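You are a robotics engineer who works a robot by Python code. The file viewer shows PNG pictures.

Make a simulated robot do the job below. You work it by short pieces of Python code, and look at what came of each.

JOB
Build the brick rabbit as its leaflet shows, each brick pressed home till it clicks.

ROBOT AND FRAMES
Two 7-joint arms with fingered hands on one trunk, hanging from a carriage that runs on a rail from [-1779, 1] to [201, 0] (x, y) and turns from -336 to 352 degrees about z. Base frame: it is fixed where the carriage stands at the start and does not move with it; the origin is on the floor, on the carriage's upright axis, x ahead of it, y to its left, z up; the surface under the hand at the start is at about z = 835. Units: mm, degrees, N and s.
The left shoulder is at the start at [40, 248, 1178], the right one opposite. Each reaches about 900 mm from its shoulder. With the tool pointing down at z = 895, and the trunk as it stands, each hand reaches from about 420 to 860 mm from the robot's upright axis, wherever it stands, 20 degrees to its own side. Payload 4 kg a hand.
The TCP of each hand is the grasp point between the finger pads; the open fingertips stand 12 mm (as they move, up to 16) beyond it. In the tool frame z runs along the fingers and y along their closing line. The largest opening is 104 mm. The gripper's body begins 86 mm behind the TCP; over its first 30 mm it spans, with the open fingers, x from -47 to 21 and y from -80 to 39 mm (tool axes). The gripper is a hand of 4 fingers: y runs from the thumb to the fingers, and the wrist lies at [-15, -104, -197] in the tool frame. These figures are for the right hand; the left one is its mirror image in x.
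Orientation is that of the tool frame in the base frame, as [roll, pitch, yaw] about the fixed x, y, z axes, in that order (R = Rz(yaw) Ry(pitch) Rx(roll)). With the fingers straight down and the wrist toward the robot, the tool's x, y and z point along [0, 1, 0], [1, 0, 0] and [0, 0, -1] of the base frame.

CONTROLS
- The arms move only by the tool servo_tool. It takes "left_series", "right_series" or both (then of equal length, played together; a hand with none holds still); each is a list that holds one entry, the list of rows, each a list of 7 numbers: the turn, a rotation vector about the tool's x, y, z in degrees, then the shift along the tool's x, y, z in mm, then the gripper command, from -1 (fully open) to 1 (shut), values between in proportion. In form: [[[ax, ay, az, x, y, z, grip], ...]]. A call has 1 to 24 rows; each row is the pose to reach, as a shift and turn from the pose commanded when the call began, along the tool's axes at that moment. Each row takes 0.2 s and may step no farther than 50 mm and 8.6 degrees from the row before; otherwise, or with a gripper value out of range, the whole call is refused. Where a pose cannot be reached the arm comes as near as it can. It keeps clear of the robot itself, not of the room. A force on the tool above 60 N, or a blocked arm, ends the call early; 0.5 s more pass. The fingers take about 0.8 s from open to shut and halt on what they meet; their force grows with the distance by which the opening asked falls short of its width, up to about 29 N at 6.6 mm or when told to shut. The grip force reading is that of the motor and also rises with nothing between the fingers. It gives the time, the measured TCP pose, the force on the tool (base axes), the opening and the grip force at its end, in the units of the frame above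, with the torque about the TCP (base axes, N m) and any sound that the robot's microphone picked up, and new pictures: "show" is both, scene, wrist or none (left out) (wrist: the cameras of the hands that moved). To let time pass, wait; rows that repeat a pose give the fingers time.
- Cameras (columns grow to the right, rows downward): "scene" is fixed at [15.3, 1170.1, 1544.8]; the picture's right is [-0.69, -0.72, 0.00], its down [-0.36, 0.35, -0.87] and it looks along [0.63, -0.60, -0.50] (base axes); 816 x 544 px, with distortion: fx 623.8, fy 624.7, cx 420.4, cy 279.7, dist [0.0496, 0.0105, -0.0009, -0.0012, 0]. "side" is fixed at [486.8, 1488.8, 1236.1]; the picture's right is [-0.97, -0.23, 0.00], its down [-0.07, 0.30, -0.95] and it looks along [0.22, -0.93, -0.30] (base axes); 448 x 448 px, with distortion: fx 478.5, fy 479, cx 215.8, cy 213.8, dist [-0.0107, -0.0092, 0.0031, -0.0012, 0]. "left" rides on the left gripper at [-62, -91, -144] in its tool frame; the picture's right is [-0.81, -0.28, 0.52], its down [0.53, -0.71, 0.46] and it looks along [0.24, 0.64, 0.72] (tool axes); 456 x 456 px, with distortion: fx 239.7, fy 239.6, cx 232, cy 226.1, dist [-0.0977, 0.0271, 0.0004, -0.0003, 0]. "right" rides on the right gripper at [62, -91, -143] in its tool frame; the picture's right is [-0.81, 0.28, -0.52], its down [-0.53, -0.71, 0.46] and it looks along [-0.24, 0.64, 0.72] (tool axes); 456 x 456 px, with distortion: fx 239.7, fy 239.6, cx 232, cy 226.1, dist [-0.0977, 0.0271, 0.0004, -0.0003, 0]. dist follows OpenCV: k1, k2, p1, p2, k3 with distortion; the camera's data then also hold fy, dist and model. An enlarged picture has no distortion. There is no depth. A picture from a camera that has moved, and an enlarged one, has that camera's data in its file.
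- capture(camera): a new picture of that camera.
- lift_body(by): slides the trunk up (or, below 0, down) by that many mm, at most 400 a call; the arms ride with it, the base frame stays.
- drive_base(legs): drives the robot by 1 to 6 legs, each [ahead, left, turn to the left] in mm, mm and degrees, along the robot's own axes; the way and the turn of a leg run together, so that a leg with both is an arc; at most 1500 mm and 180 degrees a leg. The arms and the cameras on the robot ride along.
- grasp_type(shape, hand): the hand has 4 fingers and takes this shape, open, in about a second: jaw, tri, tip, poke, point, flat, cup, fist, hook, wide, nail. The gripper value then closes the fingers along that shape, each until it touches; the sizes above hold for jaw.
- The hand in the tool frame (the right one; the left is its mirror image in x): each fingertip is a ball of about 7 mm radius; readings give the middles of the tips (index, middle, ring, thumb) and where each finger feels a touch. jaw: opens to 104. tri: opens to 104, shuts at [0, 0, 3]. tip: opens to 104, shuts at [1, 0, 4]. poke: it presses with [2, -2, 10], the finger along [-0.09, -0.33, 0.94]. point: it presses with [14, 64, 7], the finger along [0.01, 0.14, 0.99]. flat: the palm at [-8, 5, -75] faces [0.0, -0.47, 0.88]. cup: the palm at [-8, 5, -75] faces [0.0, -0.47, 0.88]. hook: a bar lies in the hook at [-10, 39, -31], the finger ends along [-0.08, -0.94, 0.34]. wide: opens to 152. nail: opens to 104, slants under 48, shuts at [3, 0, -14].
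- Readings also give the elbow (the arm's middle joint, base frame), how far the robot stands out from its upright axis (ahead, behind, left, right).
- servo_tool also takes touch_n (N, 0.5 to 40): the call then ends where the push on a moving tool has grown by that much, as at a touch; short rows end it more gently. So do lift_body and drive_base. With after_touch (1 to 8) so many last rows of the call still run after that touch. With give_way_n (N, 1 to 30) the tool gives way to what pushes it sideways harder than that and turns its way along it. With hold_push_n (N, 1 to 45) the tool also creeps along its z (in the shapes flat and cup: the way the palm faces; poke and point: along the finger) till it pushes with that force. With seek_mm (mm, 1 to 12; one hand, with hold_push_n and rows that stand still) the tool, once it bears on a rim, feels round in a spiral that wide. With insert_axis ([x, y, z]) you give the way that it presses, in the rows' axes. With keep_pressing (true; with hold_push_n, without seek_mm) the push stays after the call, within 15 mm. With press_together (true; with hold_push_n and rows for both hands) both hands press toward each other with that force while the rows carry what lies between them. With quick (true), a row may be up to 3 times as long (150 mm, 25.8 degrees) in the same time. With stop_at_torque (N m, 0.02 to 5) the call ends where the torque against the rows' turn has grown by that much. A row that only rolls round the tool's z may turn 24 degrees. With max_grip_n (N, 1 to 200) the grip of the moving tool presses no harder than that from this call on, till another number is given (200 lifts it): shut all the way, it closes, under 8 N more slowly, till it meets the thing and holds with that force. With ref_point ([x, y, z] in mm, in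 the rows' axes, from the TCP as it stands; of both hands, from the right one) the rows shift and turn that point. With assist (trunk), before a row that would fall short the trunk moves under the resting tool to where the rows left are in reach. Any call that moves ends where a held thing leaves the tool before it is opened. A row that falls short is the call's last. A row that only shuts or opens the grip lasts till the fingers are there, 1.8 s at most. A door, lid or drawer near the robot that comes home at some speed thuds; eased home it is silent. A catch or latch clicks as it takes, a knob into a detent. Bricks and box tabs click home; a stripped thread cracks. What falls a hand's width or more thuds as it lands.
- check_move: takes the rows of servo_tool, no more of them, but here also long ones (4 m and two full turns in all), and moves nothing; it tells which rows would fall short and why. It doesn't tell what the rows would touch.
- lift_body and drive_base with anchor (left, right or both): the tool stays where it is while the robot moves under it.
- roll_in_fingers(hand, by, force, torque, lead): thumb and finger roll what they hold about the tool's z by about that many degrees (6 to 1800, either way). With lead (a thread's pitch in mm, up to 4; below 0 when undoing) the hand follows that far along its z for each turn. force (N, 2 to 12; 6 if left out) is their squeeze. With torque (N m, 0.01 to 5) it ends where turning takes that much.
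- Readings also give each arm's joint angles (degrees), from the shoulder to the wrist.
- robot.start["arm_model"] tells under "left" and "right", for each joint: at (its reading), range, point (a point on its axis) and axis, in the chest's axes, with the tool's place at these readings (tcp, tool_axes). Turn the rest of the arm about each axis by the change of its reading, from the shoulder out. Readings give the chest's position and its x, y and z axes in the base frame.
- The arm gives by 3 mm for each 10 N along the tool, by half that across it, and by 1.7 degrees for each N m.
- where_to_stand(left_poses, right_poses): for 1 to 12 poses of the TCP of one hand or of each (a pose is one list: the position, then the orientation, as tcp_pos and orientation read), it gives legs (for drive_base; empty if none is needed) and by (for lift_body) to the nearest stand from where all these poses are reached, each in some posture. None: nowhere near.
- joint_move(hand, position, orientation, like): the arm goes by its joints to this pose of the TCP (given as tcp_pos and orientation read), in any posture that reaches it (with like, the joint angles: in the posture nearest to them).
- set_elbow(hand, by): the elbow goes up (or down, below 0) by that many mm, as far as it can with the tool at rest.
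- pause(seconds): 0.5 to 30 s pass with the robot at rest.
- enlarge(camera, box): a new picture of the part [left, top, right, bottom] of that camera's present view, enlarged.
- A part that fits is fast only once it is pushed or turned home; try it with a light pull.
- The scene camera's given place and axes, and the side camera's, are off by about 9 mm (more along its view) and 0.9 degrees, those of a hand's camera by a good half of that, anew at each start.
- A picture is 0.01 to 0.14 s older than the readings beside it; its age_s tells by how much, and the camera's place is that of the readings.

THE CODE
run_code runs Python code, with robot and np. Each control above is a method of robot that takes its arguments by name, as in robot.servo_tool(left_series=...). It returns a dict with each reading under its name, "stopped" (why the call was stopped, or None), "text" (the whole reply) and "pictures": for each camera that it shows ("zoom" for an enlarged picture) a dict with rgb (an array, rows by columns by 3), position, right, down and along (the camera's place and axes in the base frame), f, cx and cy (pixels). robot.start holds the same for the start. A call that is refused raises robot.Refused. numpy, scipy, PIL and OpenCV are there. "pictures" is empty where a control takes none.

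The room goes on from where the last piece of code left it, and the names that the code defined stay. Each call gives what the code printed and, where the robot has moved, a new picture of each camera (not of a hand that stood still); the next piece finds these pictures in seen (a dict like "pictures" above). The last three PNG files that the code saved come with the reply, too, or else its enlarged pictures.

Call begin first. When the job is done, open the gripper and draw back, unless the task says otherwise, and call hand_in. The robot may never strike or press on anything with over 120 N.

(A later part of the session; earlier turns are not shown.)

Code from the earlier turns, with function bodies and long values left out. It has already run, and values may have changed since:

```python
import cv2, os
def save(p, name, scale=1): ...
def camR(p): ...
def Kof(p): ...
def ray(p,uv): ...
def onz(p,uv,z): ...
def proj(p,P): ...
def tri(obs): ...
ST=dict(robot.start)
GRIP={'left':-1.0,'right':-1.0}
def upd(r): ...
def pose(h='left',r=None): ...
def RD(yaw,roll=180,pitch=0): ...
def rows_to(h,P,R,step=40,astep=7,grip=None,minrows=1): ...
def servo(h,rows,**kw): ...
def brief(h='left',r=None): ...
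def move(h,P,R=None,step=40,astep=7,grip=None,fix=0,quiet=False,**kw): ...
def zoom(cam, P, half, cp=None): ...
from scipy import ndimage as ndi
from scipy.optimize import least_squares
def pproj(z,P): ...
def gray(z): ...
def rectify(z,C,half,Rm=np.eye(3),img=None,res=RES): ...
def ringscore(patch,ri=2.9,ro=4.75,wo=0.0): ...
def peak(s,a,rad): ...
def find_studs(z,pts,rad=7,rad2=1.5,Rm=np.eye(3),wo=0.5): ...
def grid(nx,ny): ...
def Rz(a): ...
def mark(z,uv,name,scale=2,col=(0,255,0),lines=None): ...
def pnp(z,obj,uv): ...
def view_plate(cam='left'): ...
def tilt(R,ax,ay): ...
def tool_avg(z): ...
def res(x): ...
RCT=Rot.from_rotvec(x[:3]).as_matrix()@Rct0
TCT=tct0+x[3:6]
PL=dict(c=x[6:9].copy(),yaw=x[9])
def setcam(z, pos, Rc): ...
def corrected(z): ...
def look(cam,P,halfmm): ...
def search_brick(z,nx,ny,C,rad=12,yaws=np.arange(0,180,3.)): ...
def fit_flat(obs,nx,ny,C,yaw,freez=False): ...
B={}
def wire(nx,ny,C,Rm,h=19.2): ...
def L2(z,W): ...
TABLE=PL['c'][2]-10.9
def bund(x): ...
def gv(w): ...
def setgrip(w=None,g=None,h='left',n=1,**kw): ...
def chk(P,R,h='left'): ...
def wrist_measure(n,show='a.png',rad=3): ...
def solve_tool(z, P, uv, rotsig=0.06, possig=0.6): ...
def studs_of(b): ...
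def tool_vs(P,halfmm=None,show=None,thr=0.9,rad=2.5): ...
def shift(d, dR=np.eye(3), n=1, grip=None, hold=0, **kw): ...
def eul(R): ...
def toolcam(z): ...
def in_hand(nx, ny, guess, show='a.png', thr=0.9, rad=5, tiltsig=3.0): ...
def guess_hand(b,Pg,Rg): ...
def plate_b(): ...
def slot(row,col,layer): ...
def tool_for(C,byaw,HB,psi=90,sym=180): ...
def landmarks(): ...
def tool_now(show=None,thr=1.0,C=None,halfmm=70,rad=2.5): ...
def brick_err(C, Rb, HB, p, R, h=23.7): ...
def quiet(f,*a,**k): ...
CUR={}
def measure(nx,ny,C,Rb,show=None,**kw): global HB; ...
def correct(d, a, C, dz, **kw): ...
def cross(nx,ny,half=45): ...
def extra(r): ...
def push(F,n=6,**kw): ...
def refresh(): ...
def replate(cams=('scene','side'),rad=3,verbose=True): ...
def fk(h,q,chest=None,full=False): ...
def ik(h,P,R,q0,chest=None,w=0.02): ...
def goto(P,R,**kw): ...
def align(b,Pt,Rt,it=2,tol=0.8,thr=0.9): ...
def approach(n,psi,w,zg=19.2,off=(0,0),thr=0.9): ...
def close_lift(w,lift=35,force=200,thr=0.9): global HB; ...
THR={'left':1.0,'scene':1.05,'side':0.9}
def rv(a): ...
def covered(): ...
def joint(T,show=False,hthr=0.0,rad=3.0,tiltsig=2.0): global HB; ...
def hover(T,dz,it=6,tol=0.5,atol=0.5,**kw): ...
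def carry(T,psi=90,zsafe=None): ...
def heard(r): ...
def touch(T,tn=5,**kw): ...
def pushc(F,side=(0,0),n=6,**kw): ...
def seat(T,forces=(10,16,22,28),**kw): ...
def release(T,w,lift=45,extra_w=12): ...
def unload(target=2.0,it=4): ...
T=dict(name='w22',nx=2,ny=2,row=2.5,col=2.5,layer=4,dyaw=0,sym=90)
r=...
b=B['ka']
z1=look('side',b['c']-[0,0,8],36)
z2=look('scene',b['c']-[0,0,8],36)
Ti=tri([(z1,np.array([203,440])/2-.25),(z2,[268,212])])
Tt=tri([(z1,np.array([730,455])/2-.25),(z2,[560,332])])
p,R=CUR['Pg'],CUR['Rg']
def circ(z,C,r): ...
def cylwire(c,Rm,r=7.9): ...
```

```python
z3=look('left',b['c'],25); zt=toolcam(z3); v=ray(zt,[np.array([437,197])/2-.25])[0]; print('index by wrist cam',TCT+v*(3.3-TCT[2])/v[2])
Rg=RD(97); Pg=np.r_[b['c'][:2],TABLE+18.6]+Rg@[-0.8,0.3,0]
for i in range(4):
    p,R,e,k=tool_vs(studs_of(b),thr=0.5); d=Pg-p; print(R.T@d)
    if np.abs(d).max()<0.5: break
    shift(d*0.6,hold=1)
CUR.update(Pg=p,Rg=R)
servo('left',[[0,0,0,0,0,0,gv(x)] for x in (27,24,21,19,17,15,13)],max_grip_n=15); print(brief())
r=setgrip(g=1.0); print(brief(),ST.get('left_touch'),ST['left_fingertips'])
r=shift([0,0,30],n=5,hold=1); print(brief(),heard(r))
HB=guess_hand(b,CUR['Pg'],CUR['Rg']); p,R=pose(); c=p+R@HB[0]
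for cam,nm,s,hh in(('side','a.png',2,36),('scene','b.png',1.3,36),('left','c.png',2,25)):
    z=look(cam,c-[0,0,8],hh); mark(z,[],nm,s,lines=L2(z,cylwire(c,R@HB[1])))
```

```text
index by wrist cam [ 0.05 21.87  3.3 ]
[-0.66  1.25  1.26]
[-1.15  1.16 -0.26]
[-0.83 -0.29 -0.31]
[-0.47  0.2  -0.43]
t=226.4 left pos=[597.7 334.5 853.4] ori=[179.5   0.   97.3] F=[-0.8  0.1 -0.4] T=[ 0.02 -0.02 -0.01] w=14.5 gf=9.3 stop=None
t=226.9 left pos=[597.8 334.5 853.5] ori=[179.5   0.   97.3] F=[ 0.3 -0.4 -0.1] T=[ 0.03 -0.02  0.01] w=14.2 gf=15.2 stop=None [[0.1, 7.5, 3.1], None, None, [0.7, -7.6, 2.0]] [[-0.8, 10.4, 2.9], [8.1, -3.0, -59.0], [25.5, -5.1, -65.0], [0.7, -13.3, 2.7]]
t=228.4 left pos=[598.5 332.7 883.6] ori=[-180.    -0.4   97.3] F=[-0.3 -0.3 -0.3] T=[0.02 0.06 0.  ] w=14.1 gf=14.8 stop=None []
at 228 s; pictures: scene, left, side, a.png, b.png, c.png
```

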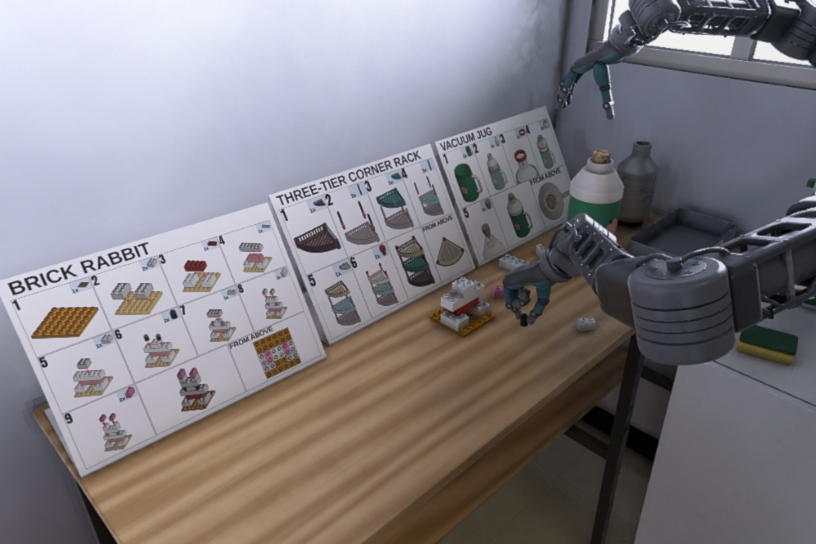

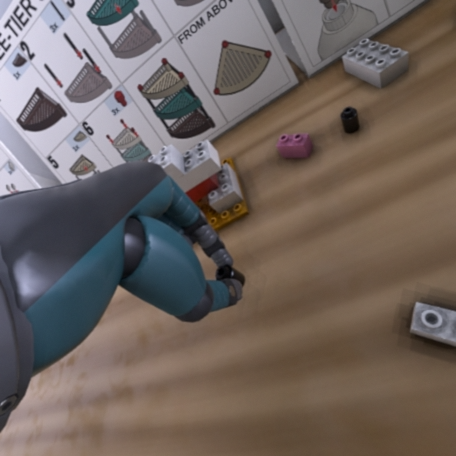

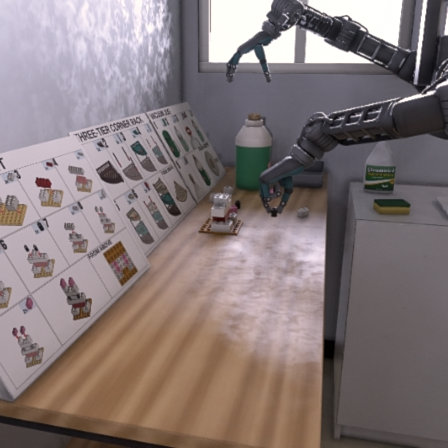

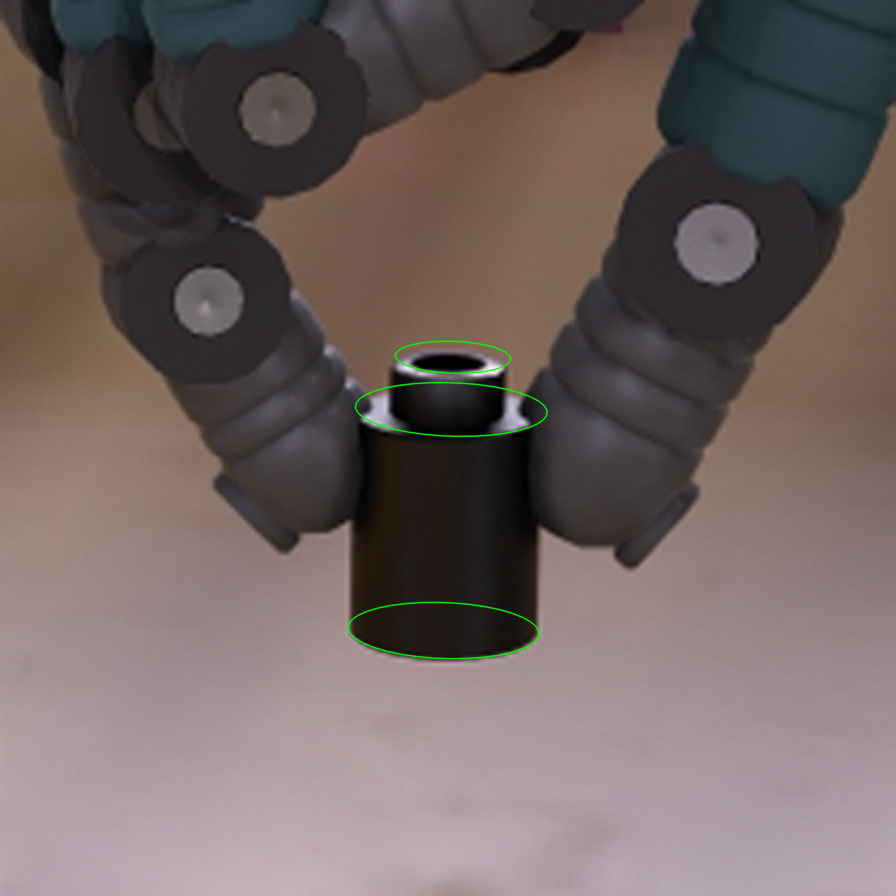

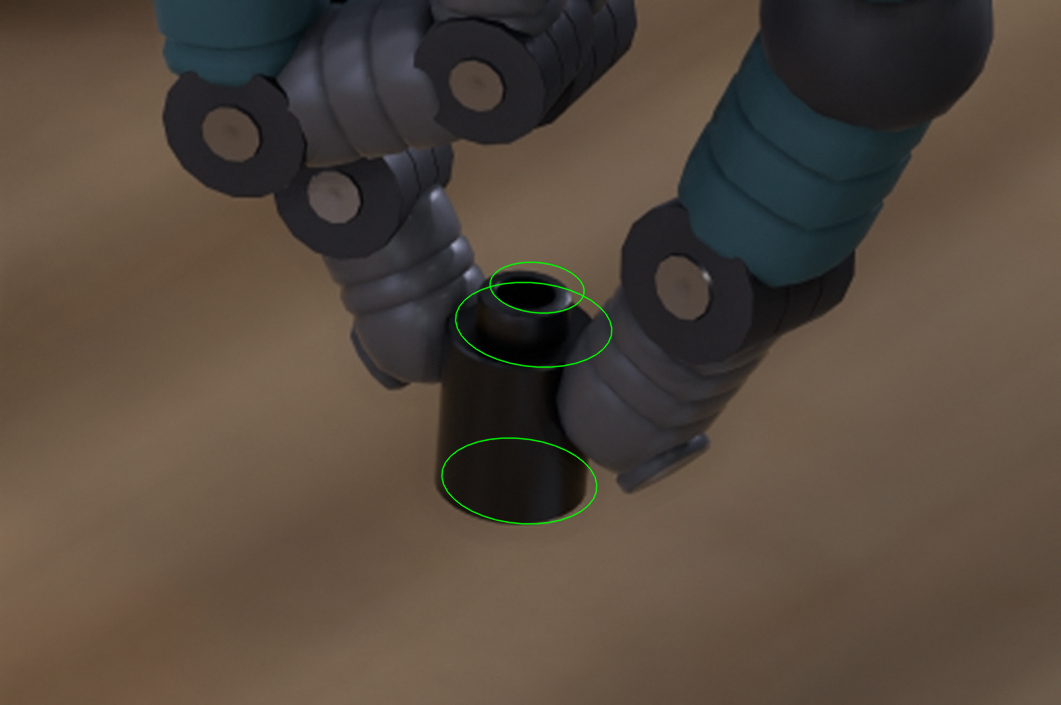

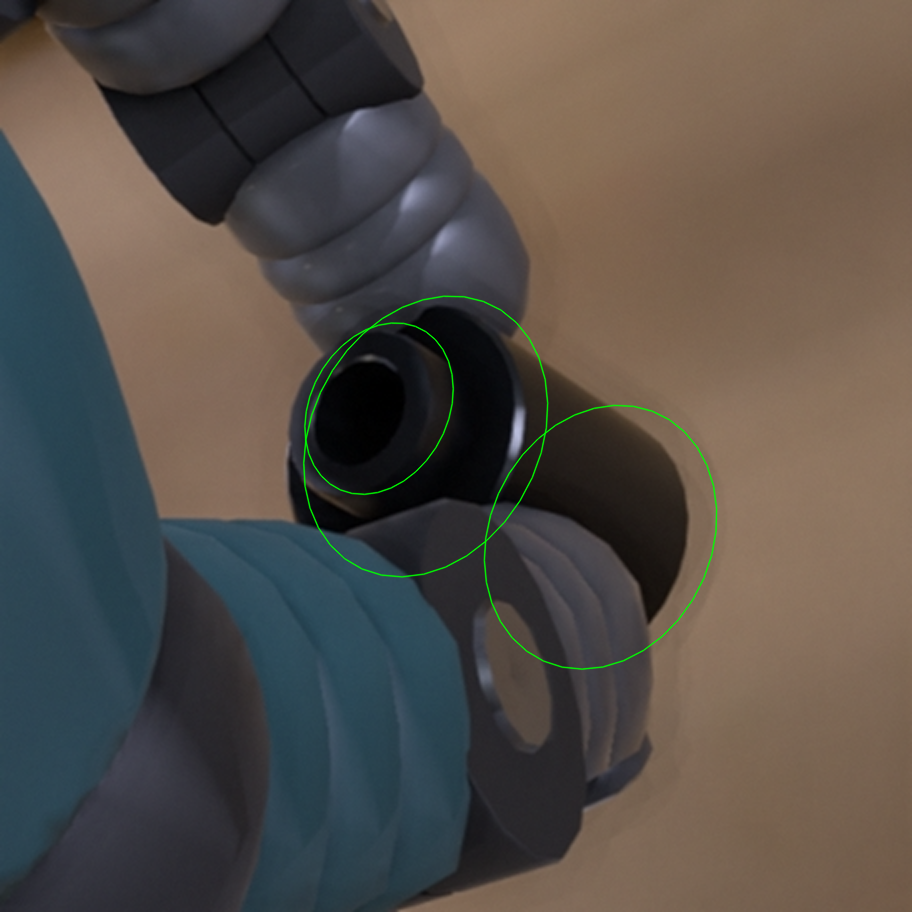

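```python
def model_edges(T,c,Rb,z):
    o=Rb.T@(z['position']-c); M=[];D=[];N=[]
    if T.get('round'):
        ph=np.arctan2(o[1],o[0]); r=7.85
        for sg in(1,-1):
            t=ph+sg*np.arccos(r/np.hypot(*o[:2])); n=np.array([np.cos(t),np.sin(t),0])
            for zz in np.arange(-22,-6,1.0): M.append(n*r+[0,0,zz]); D.append([0,0,1]); N.append(n)
        for t in ph+np.radians(np.arange(-70,71,7)):
            n=np.array([np.cos(t),np.sin(t),0]); M.append(n*(r-0.1)+[0,0,-23.5]); D.append([-n[1],n[0],0]); N.append(n*0.3+[0,0,-1])
    else:
        h=np.array([T['nx']*8-0.15,T['ny']*8-0.15])
        for ax in(0,1):
            for sg in(1,-1):
                if sg*o[ax]>h[ax]:   # this side face is seen: its bottom edge and its two upright edges
                    n=np.zeros(3); n[ax]=sg; t=np.zeros(3); t[1-ax]=1
                    for u in np.arange(-h[1-ax]+2,h[1-ax]-1.9,1.5):
                        M.append(n*h[ax]+t*u+[0,0,-23.55]); D.append(t); N.append([0,0,-1])
                        M.append(n*h[ax]+t*u+[0,0,-4.55]); D.append(t); N.append([0,0,1])
                    for s2 in(1,-1):
                        for zz in np.arange(-22,-5.9,1.5): M.append(n*h[ax]+t*s2*h[1-ax]+[0,0,zz]); D.append([0,0,1]); N.append(t*s2)
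    return np.array(M,float),np.array(D,float),np.array(N,float)
def edge_obs(T,c,Rb,z,rng=1.2):
    M,D,N=model_edges(T,c,Rb,z); P=M@Rb.T+c
    uv=pproj(z,P); tg=pproj(z,P+0.5*D@Rb.T)-uv; tg/=np.linalg.norm(tg,axis=1,keepdims=True)
    nr=np.c_[-tg[:,1],tg[:,0]]; nr*=np.sign(np.sum(nr*(pproj(z,P+0.5*N@Rb.T)-uv),1))[:,None]
    ppm=z['f']/np.linalg.norm(c-z['position']); st=np.arange(-rng,rng+1e-6,0.05)
    img=cv2.GaussianBlur(z['rgb'].astype(np.float32),(0,0),max(0.6,0.1*ppm))
    prof=0
    for u in(-0.5,0,0.5):
        Q=(uv[:,None]+u*ppm*tg[:,None]+st[None,:,None]*ppm*nr[:,None]).astype(np.float32)
        prof=prof+cv2.remap(img,Q[...,0],Q[...,1],cv2.INTER_CUBIC,borderMode=cv2.BORDER_REPLICATE)/3
    g=np.gradient(prof,0.05,axis=1)
    g=g.mean(2) if T.get('round') else np.linalg.norm(g,axis=2)/1.7
    g=ndi.gaussian_filter1d(g,2,axis=1); k=g.argmax(1); gm=g.max(1)
    ok=(gm>12)&(k>2)&(k<len(st)-3)
    return M[ok],nr[ok],(uv+st[k][:,None]*ppm*nr)[ok]
def joint(T,show=False,hthr=0.0,rad=3.0,tiltsig=3.0):
    global HB
    nx,ny=T['nx'],T['ny']; g=grid(nx,ny); L=covered(); edges=T.get('edges',False)
    if T.get('round'): hthr=0.45
    p,R=pose(); cw=p+R@HB[0]
    zl_=look('left',cw,max(26,nx*8+16)); p0,R0=zl_['toolavg']; c0=p0+R0@HB[0]; Rb0=R0@HB[1]
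    hz=max(62,(c0[2]-PL['c'][2])/2+40)
    picsH=[zl_]+[look(cam,c0-[0,0,14],max(42,nx*8+14)) for cam in('scene','side')]
    picsL=[look('left',(cw+PL['c'])/2,72)]+[look(cam,[PL['c'][0],PL['c'][1],(c0[2]+PL['c'][2])/2-3],hz) for cam in('scene','side')]
    obs=[]; eobs=[]
    for z in picsL:
        uv,s=find_studs(z,L,rad=2.5 if z['cam']=='left' else 2.0); obs.append([z,'L',uv,s>THR[z['cam']]])
    for z in picsH:
        uv,s=find_studs(z,g@Rb0.T+c0,rad=rad,Rm=Rb0); obs.append([z,'H',uv,s>THR[z['cam']]-hthr])
    def unpack(x):
        return p0+x[:3],rv(x[3:6])@R0,c0+x[6:9],rv(x[9:12])@Rb0,(L-PL['c'])@Rz(x[14]).T+PL['c']+[x[12],x[13],0]
    def camof(z,p,R): return setcam({k:z[k] for k in('f','cx','cy','rgb','cam')},p+R@TCT,R@RCT) if z['cam']=='left' else z
    def errs(x):
        p,R,c,Rb,LL=unpack(x); out=[]; eo=[]
        for z,kind,uv,ok in obs:
            zz=camof(z,p,R); P=LL if kind=='L' else g@Rb.T+c
            out.append((pproj(zz,P)-uv)*(np.linalg.norm(P-zz['position'],axis=1)/z['f'])[:,None])
        for z,M,nr,uv in eobs:
            zz=camof(z,p,R); eo.append(np.sum((pproj(zz,M@Rb.T+c)-uv)*nr,1)*np.linalg.norm(c-zz['position'])/z['f'])
        return out,eo
    def f(x):
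        E,EO=errs(x)
        return np.concatenate([e[o[3]].ravel()/(0.04 if o[0]['cam']=='left' else 0.08) for e,o in zip(E,obs)]+[e/0.12 for e in EO]+[x[:3]/1.0,x[3:6]/0.08,(x[6:9]-x[:3])/3,x[9:12]/tiltsig,x[12:]/1.0])
    x=np.zeros(15)
    for it in range(2):
        x=least_squares(f,x,loss='cauchy' if it==0 else 'soft_l1',f_scale=6 if it==0 else 2).x
        for e,o in zip(errs(x)[0],obs): o[3]=o[3]&(np.linalg.norm(e,axis=1)<0.5)
    if edges:
        for rng in(1.5,0.8,0.5):
            p,R,c,Rb,LL=unpack(x); eobs[:]=[(z,)+edge_obs(T,c,Rb,camof(z,p,R),rng) for z in picsH]
            x=least_squares(f,x,loss='cauchy',f_scale=2).x
    p,R,c,Rb,LL=unpack(x); EO=errs(x)[1]
    PL['c']=PL['c']+[x[12],x[13],0]; PL['yaw']+=x[14]; refresh()
    HB=(R.T@(c-p),R.T@Rb)
    C=slot(T['row'],T['col'],T['layer'])
    if T.get('round'):
        ax=Rb[:,2]; d=c-23.7*ax-(C-[0,0,23.7]); a=np.degrees(np.cross([0,0,1],ax))
    else:
        _,Rt=tool_for(C,PL['yaw']+T['dyaw'],HB,psi=eul(R)[2],sym=T.get('sym',180)); d,a=brick_err(C,Rt@HB[1],HB,p,R)
    CUR.update(p=p,R=R,C=C,obs=obs,d=d,a=a)
    print('  off',d,'turn',a,'| hand',HB[0],'plate',x[12:],'n',[int(o[3].sum()) for o in obs],'edges',[f'{int((np.abs(e)<0.2).sum())}/{len(e)}' for e in EO],'F',np.array(ST['left_wrist_force']))
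    if show:
        W=cylwire(c,Rb) if T.get('round') else wire(nx,ny,c,Rb)
        for k,(z,nm,s) in enumerate(zip(picsH,('c.png','b.png','a.png'),(2,1.3,2))):
            mark(z,eobs[k][3] if (edges and show>1) else [],nm,s,lines=L2(camof(z,p,R),W))
    return d,a
def carry_round(T,psi,dz=16):
    C=slot(T['row'],T['col'],T['layer']); Rt=RD(psi); Pt=C-Rt@HB[0]; zs_=Pt[2]+55; p,R=pose()
    goto(np.r_[p[:2],zs_],R,step=20); goto(np.r_[Pt[:2],zs_],Rt,step=22,astep=6); goto(Pt+[0,0,dz],Rt,step=10); print(brief(),ST['left_joint angles'])
T=dict(name='ka',nx=1,ny=1,row=2,col=1,layer=4,dyaw=0,round=True,edges=True)
HB=(HB[0]+[1.0,0,0],HB[1])
carry_round(T,97,dz=30); d,a=joint(T,show=2)
```

```text
!! short time_s: 231.7
left_tcp_pos: [719.8, 391.8, 968.3]
left_orientation: [179.9, 0.1, 97.2]
left_wrist_force: [-0.6, 0.5, -0.3]
left_ft_torque: [0.01, 0.03, -0.01]
left_gripper_width: 13.3
left_gripper_force: 15.5
left_shape: tip
left_fingertips: [[-0.7, 12.0, 3.5], [8.1, -3.0, -59.0], [24.4, -4.4, -66.1], [0.7, -13.3, 2.7]]
left_touch: [[-0.5, 7.5, 3.2], -, -, [1.1, -8.1, 1.7]]
left_joint angles: [77.1, 70.6, -79.6, 101.3, 60.7, -60.6, 44.3]
left_elbow: [294.1, 546.7, 1175.5]
right_tcp_pos: [721.0, 11.7, 1190.0]
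right_orientation: [-179.9, 0.2, 90.1]
right_wrist_force: [0.6, 0.4, 0.3]
right_ft_torque: [0.02, 0.02, 0.01]
right_gripper_width: 103.9
right_gripper_force: 0.0
right_shape: jaw
right_fingertips: [[5.3, 57.8, 3.3], [-10.9, 58.3, 3.7], [-27.1, 59.3, -0.1], [-0.3, -59.1, 2.5]]
right_joint angles: [115.2, 16.3, -93.7, 82.1, -100.4, 81.8, -113.3]
right_elbow: [450.4, -309.1, 1333.9]
left joints allow a turn about the tool's z of: [140.0, -160.0]
trunk travel left (down, up): [-324.0, 439.0]
robot x, y, heading: [118.5, 0.1, 0.1]
stands out: [676.0, 94.0, 614.0, 378.0]
chest position: [120.6, 0.1, 1200.8]
chest axes: [[1.0, 0.0015, 0.0], [-0.0015, 1.0, 0.0001], [0.0, -0.0001, 1.0]]
stops so far: 1
t=232.8 left pos=[717.5 388.8 949.7] ori=[180.    0.1  96.6] F=[-0.6 -0.1 -0.3] T=[ 0.01 -0.02  0.02] w=13.3 gf=15.1 stop=None [75.0, 70.3, -80.3, 101.3, 58.8, -58.4, 45.4]
  off [-0.67 -2.37 32.45] turn [-0.35  1.2   0.  ] | hand [ 1.35  0.46 -5.9 ] plate [-0.02 -0.03  0.01] n [20, 20, 25, 1, 1, 1] edges ['28/29', '33/33', '38/46'] F [-0.6 -0.1 -0.3]
at 233 s; pictures: scene, left, side, c.png, b.png, a.png
```

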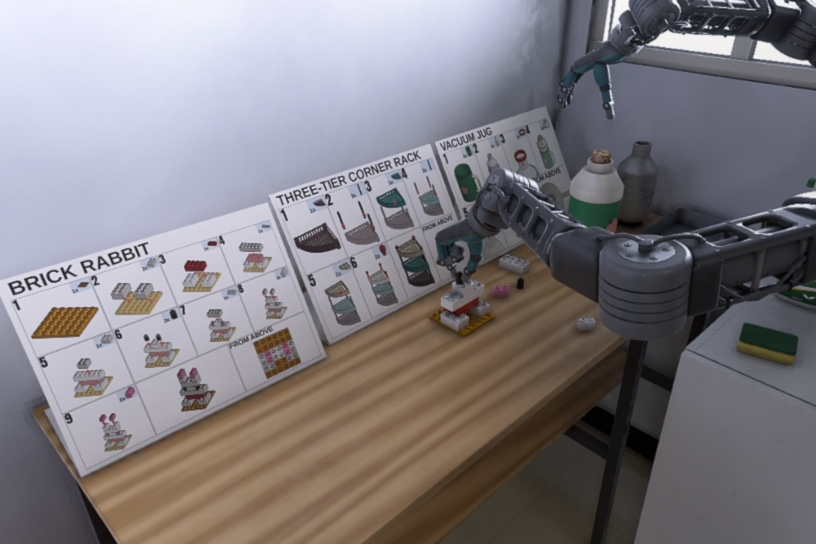

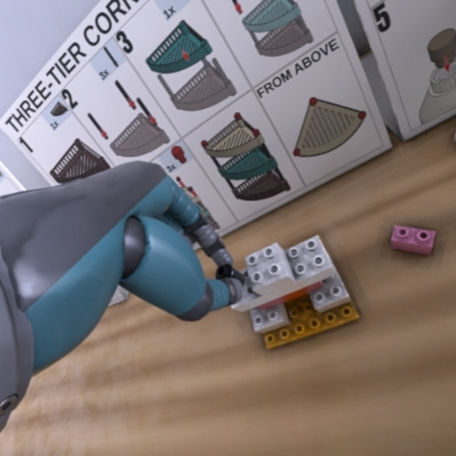

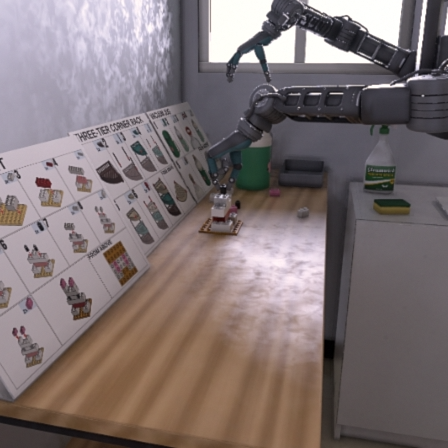

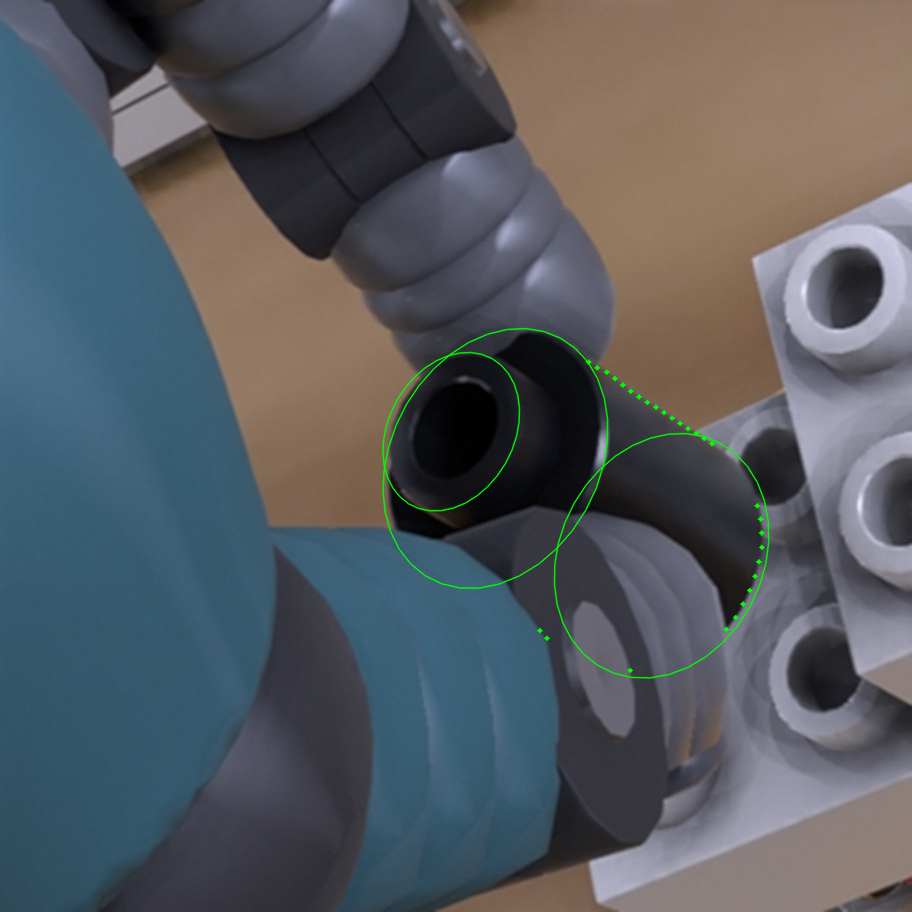

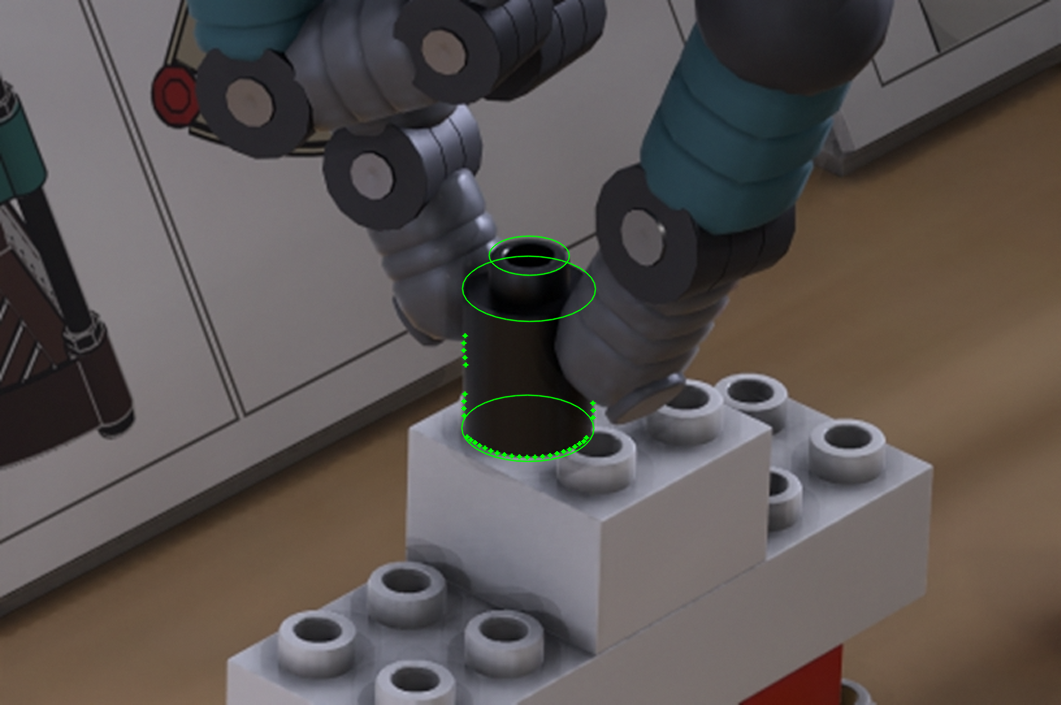

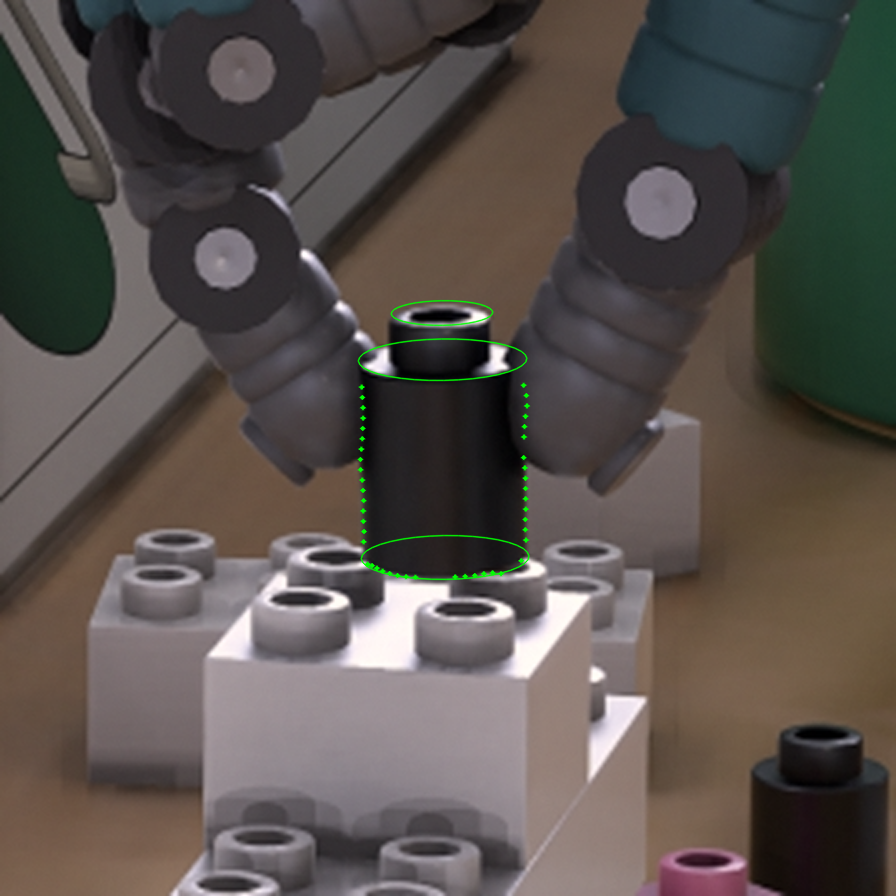

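```python
def hover(T,dz,it=6,tol=0.5,atol=0.5,off=(0,0),first=None,**kw):
    for i in range(it+1):
        d,a=joint(T,**kw) if (i or first is None) else first
        e=d[:2]-np.array(off); ez=d[2]-dz
        if i==it or (np.abs(e).max()<tol and abs(ez)<1.0 and np.abs(a).max()<atol): break
        assert np.linalg.norm(e)<7 and np.abs(a).max()<8
        gxy=np.where(np.abs(e)>1.5,0.85,0.55); ga=np.where(np.abs(a)>atol/2,0.8,0)
        p,R=CUR['p'],CUR['R']; dR=rv(-a*ga); bot=CUR['C']-[0,0,23.7]+d
        pn=bot-np.r_[e*gxy,ez*(0.9 if abs(ez)>1.5 else 0.5)]+dR@(p-bot)
        r=shift(pn-p,dR,n=max(1,int(abs(ez)/4)),hold=1); assert not r['stopped']
    return d,a
s_=hover(T,28,tol=0.8,atol=0.9,off=(0,1.8),first=(d,a))
s_=hover(T,7.5,tol=0.8,atol=0.9,off=(0,1.6),first=s_,it=2)
s_=hover(T,6.5,tol=0.45,atol=0.9,off=(0,0.35),first=s_)
joint(T,show=1)
```

```text
off [-0.05  2.11 29.07] turn [ 0.5   0.33 -0.  ] | hand [ 1.14  0.4  -5.9 ] plate [-0.01 -0.   -0.  ] n [21, 21, 23, 1, 1, 1] edges ['29/30', '32/32', '46/46'] F [ 0.2 -0.1 -0.5]
  off [-0.19  1.99 27.82] turn [ 0.14 -0.07  0.  ] | hand [ 1.16  0.39 -5.7 ] plate [ 0.01 -0.03  0.  ] n [21, 20, 23, 1, 1, 0] edges ['27/31', '12/19', '44/46'] F [ 0.6 -0.7  0.4]
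  off [0.49 1.29 9.79] turn [ 0.2  0.3 -0. ] | hand [ 1.05  0.6  -5.89] plate [ 0.04 -0.02 -0.01] n [19, 20, 22, 1, 1, 1] edges ['4/6', '21/21', '26/26'] F [-0.1 -0.1 -0.2]
  off [0.61 1.29 7.76] turn [ 0.13 -0.18  0.  ] | hand [ 1.14  0.41 -5.82] plate [ 0.05  0.07 -0.  ] n [19, 19, 22, 1, 1, 1] edges ['4/7', '13/14', '26/28'] F [-0.1 -0.2 -0.8]
  off [0.09 0.36 6.69] turn [-0.2  -0.54  0.  ] | hand [ 1.13  0.4  -5.8 ] plate [-0.12  0.12  0.01] n [19, 20, 22, 1, 1, 1] edges ['5/7', '20/21', '25/28'] F [ 0.3  0.2 -1.4]
  off [-0.05  0.64  6.62] turn [ 0.31  0.06 -0.  ] | hand [ 1.18  0.47 -5.79] plate [ 0.02 -0.22 -0.02] n [19, 21, 22, 1, 1, 1] edges ['8/9', '20/21', '31/31'] F [ 0.3  0.2 -1.4]
at 236 s; pictures: scene, left, side, c.png, b.png, a.png
```

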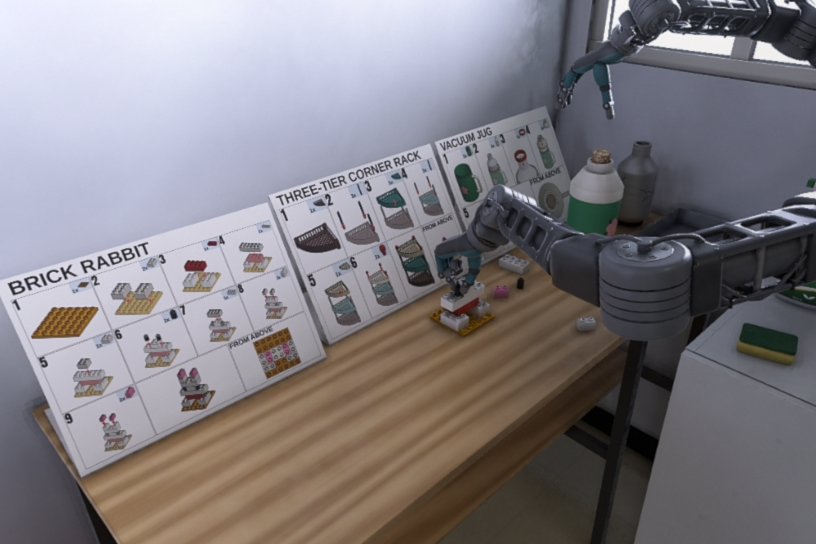

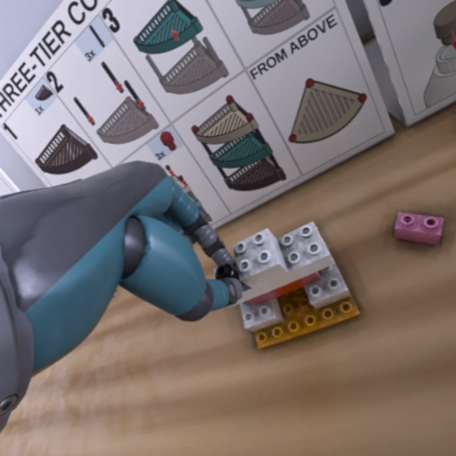

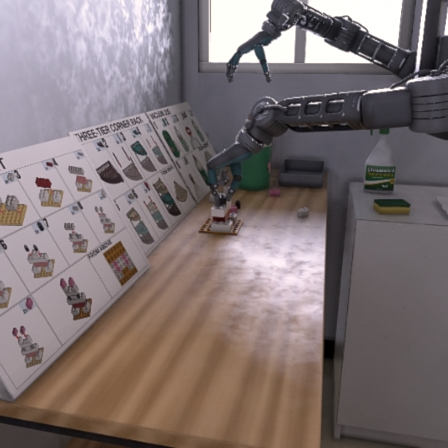

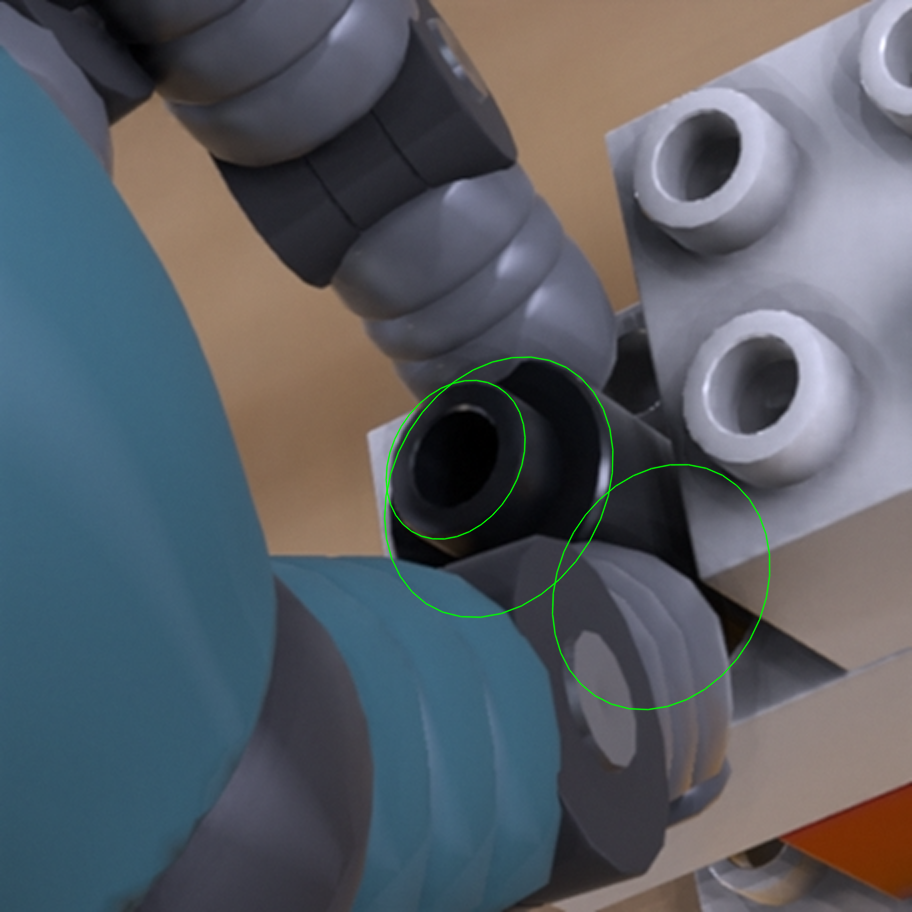

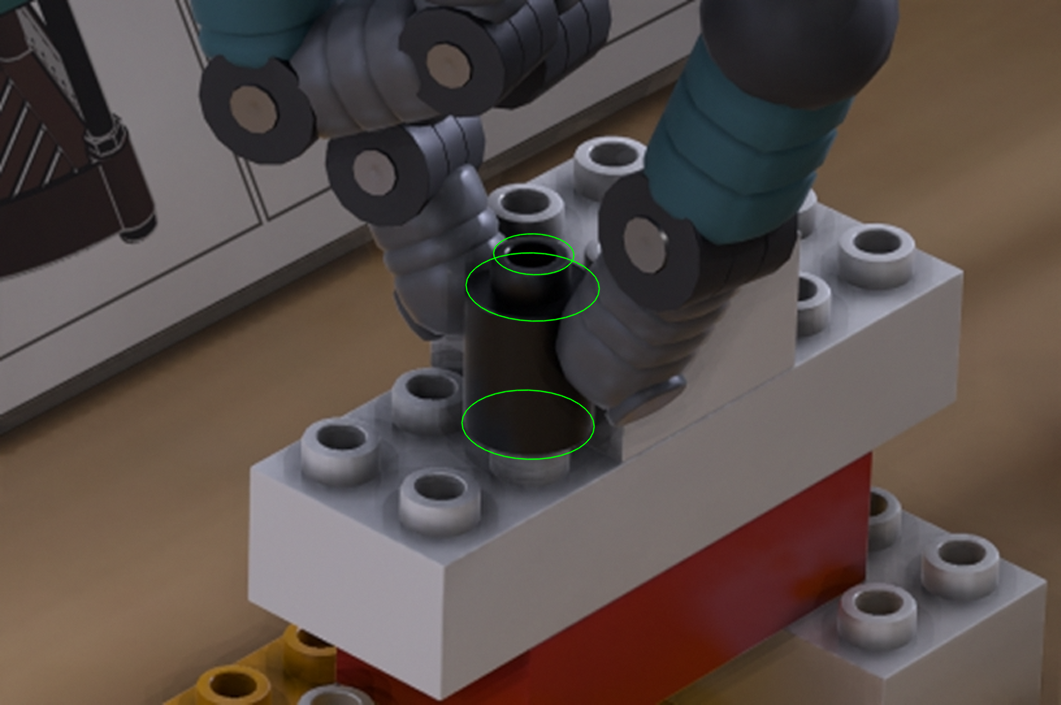

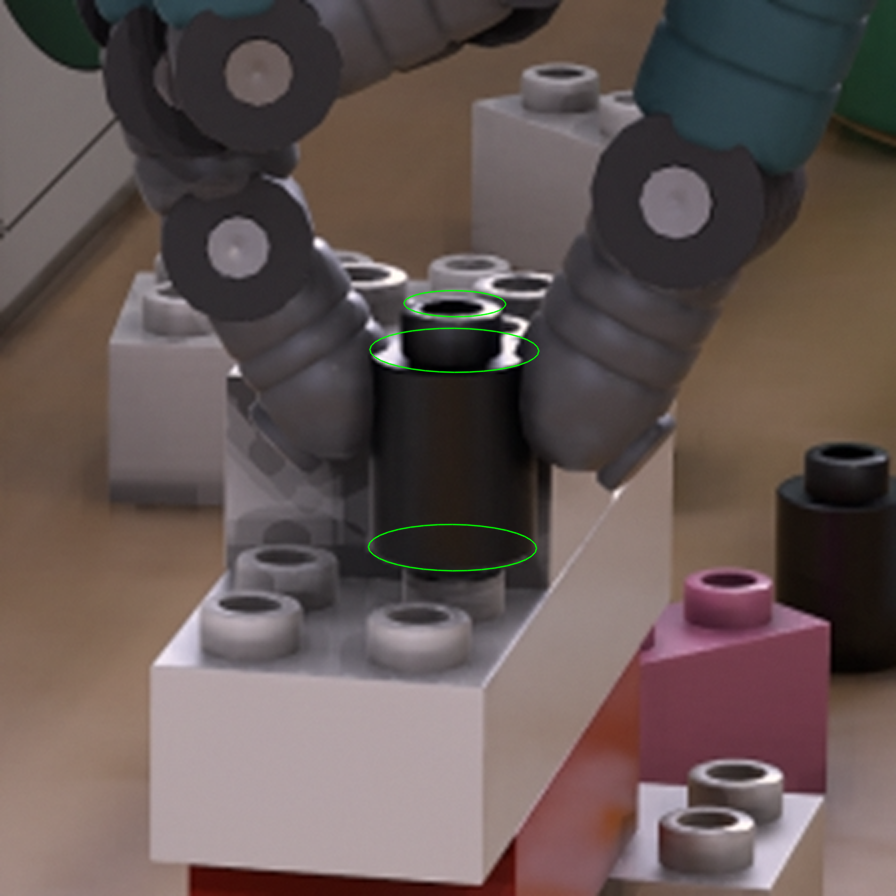

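```python
(d,a),h=touch(T,tn=3.5)
ok=h
if not h and np.abs(d[:2]).max()<0.9 and d[2]<4.4 and np.abs(a).max()<3: ok=seat(T,forces=(6,10,14))
print(ok); joint(T,show=1)
```

```text
t=238.0 left pos=[717.8 391.8 920.9] ori=[178.8   0.4  96.7] F=[1.2 0.5 1.5] T=[-0.02  0.01  0.  ] w=13.3 gf=14.9 stop=stopped in row 6 (left hand): t []
  off [-0.98  0.56  4.91] turn [-2.88  0.45  0.  ] | hand [ 1.78  0.62 -6.12] plate [-0.09  0.29  0.01] n [19, 20, 22, 1, 1, 1] edges ['5/6', '7/8', '31/34'] F [1.2 0.5 1.5]
False
  off [-1.32  0.67  4.76] turn [-2.76  1.26  0.  ] | hand [ 1.86  0.68 -5.95] plate [ 0.2  -0.42 -0.02] n [19, 20, 23, 1, 1, 1] edges ['13/13', '15/25', '36/40'] F [1.2 0.5 1.5]
at 238 s; pictures: scene, side, c.png, b.png, a.png
```

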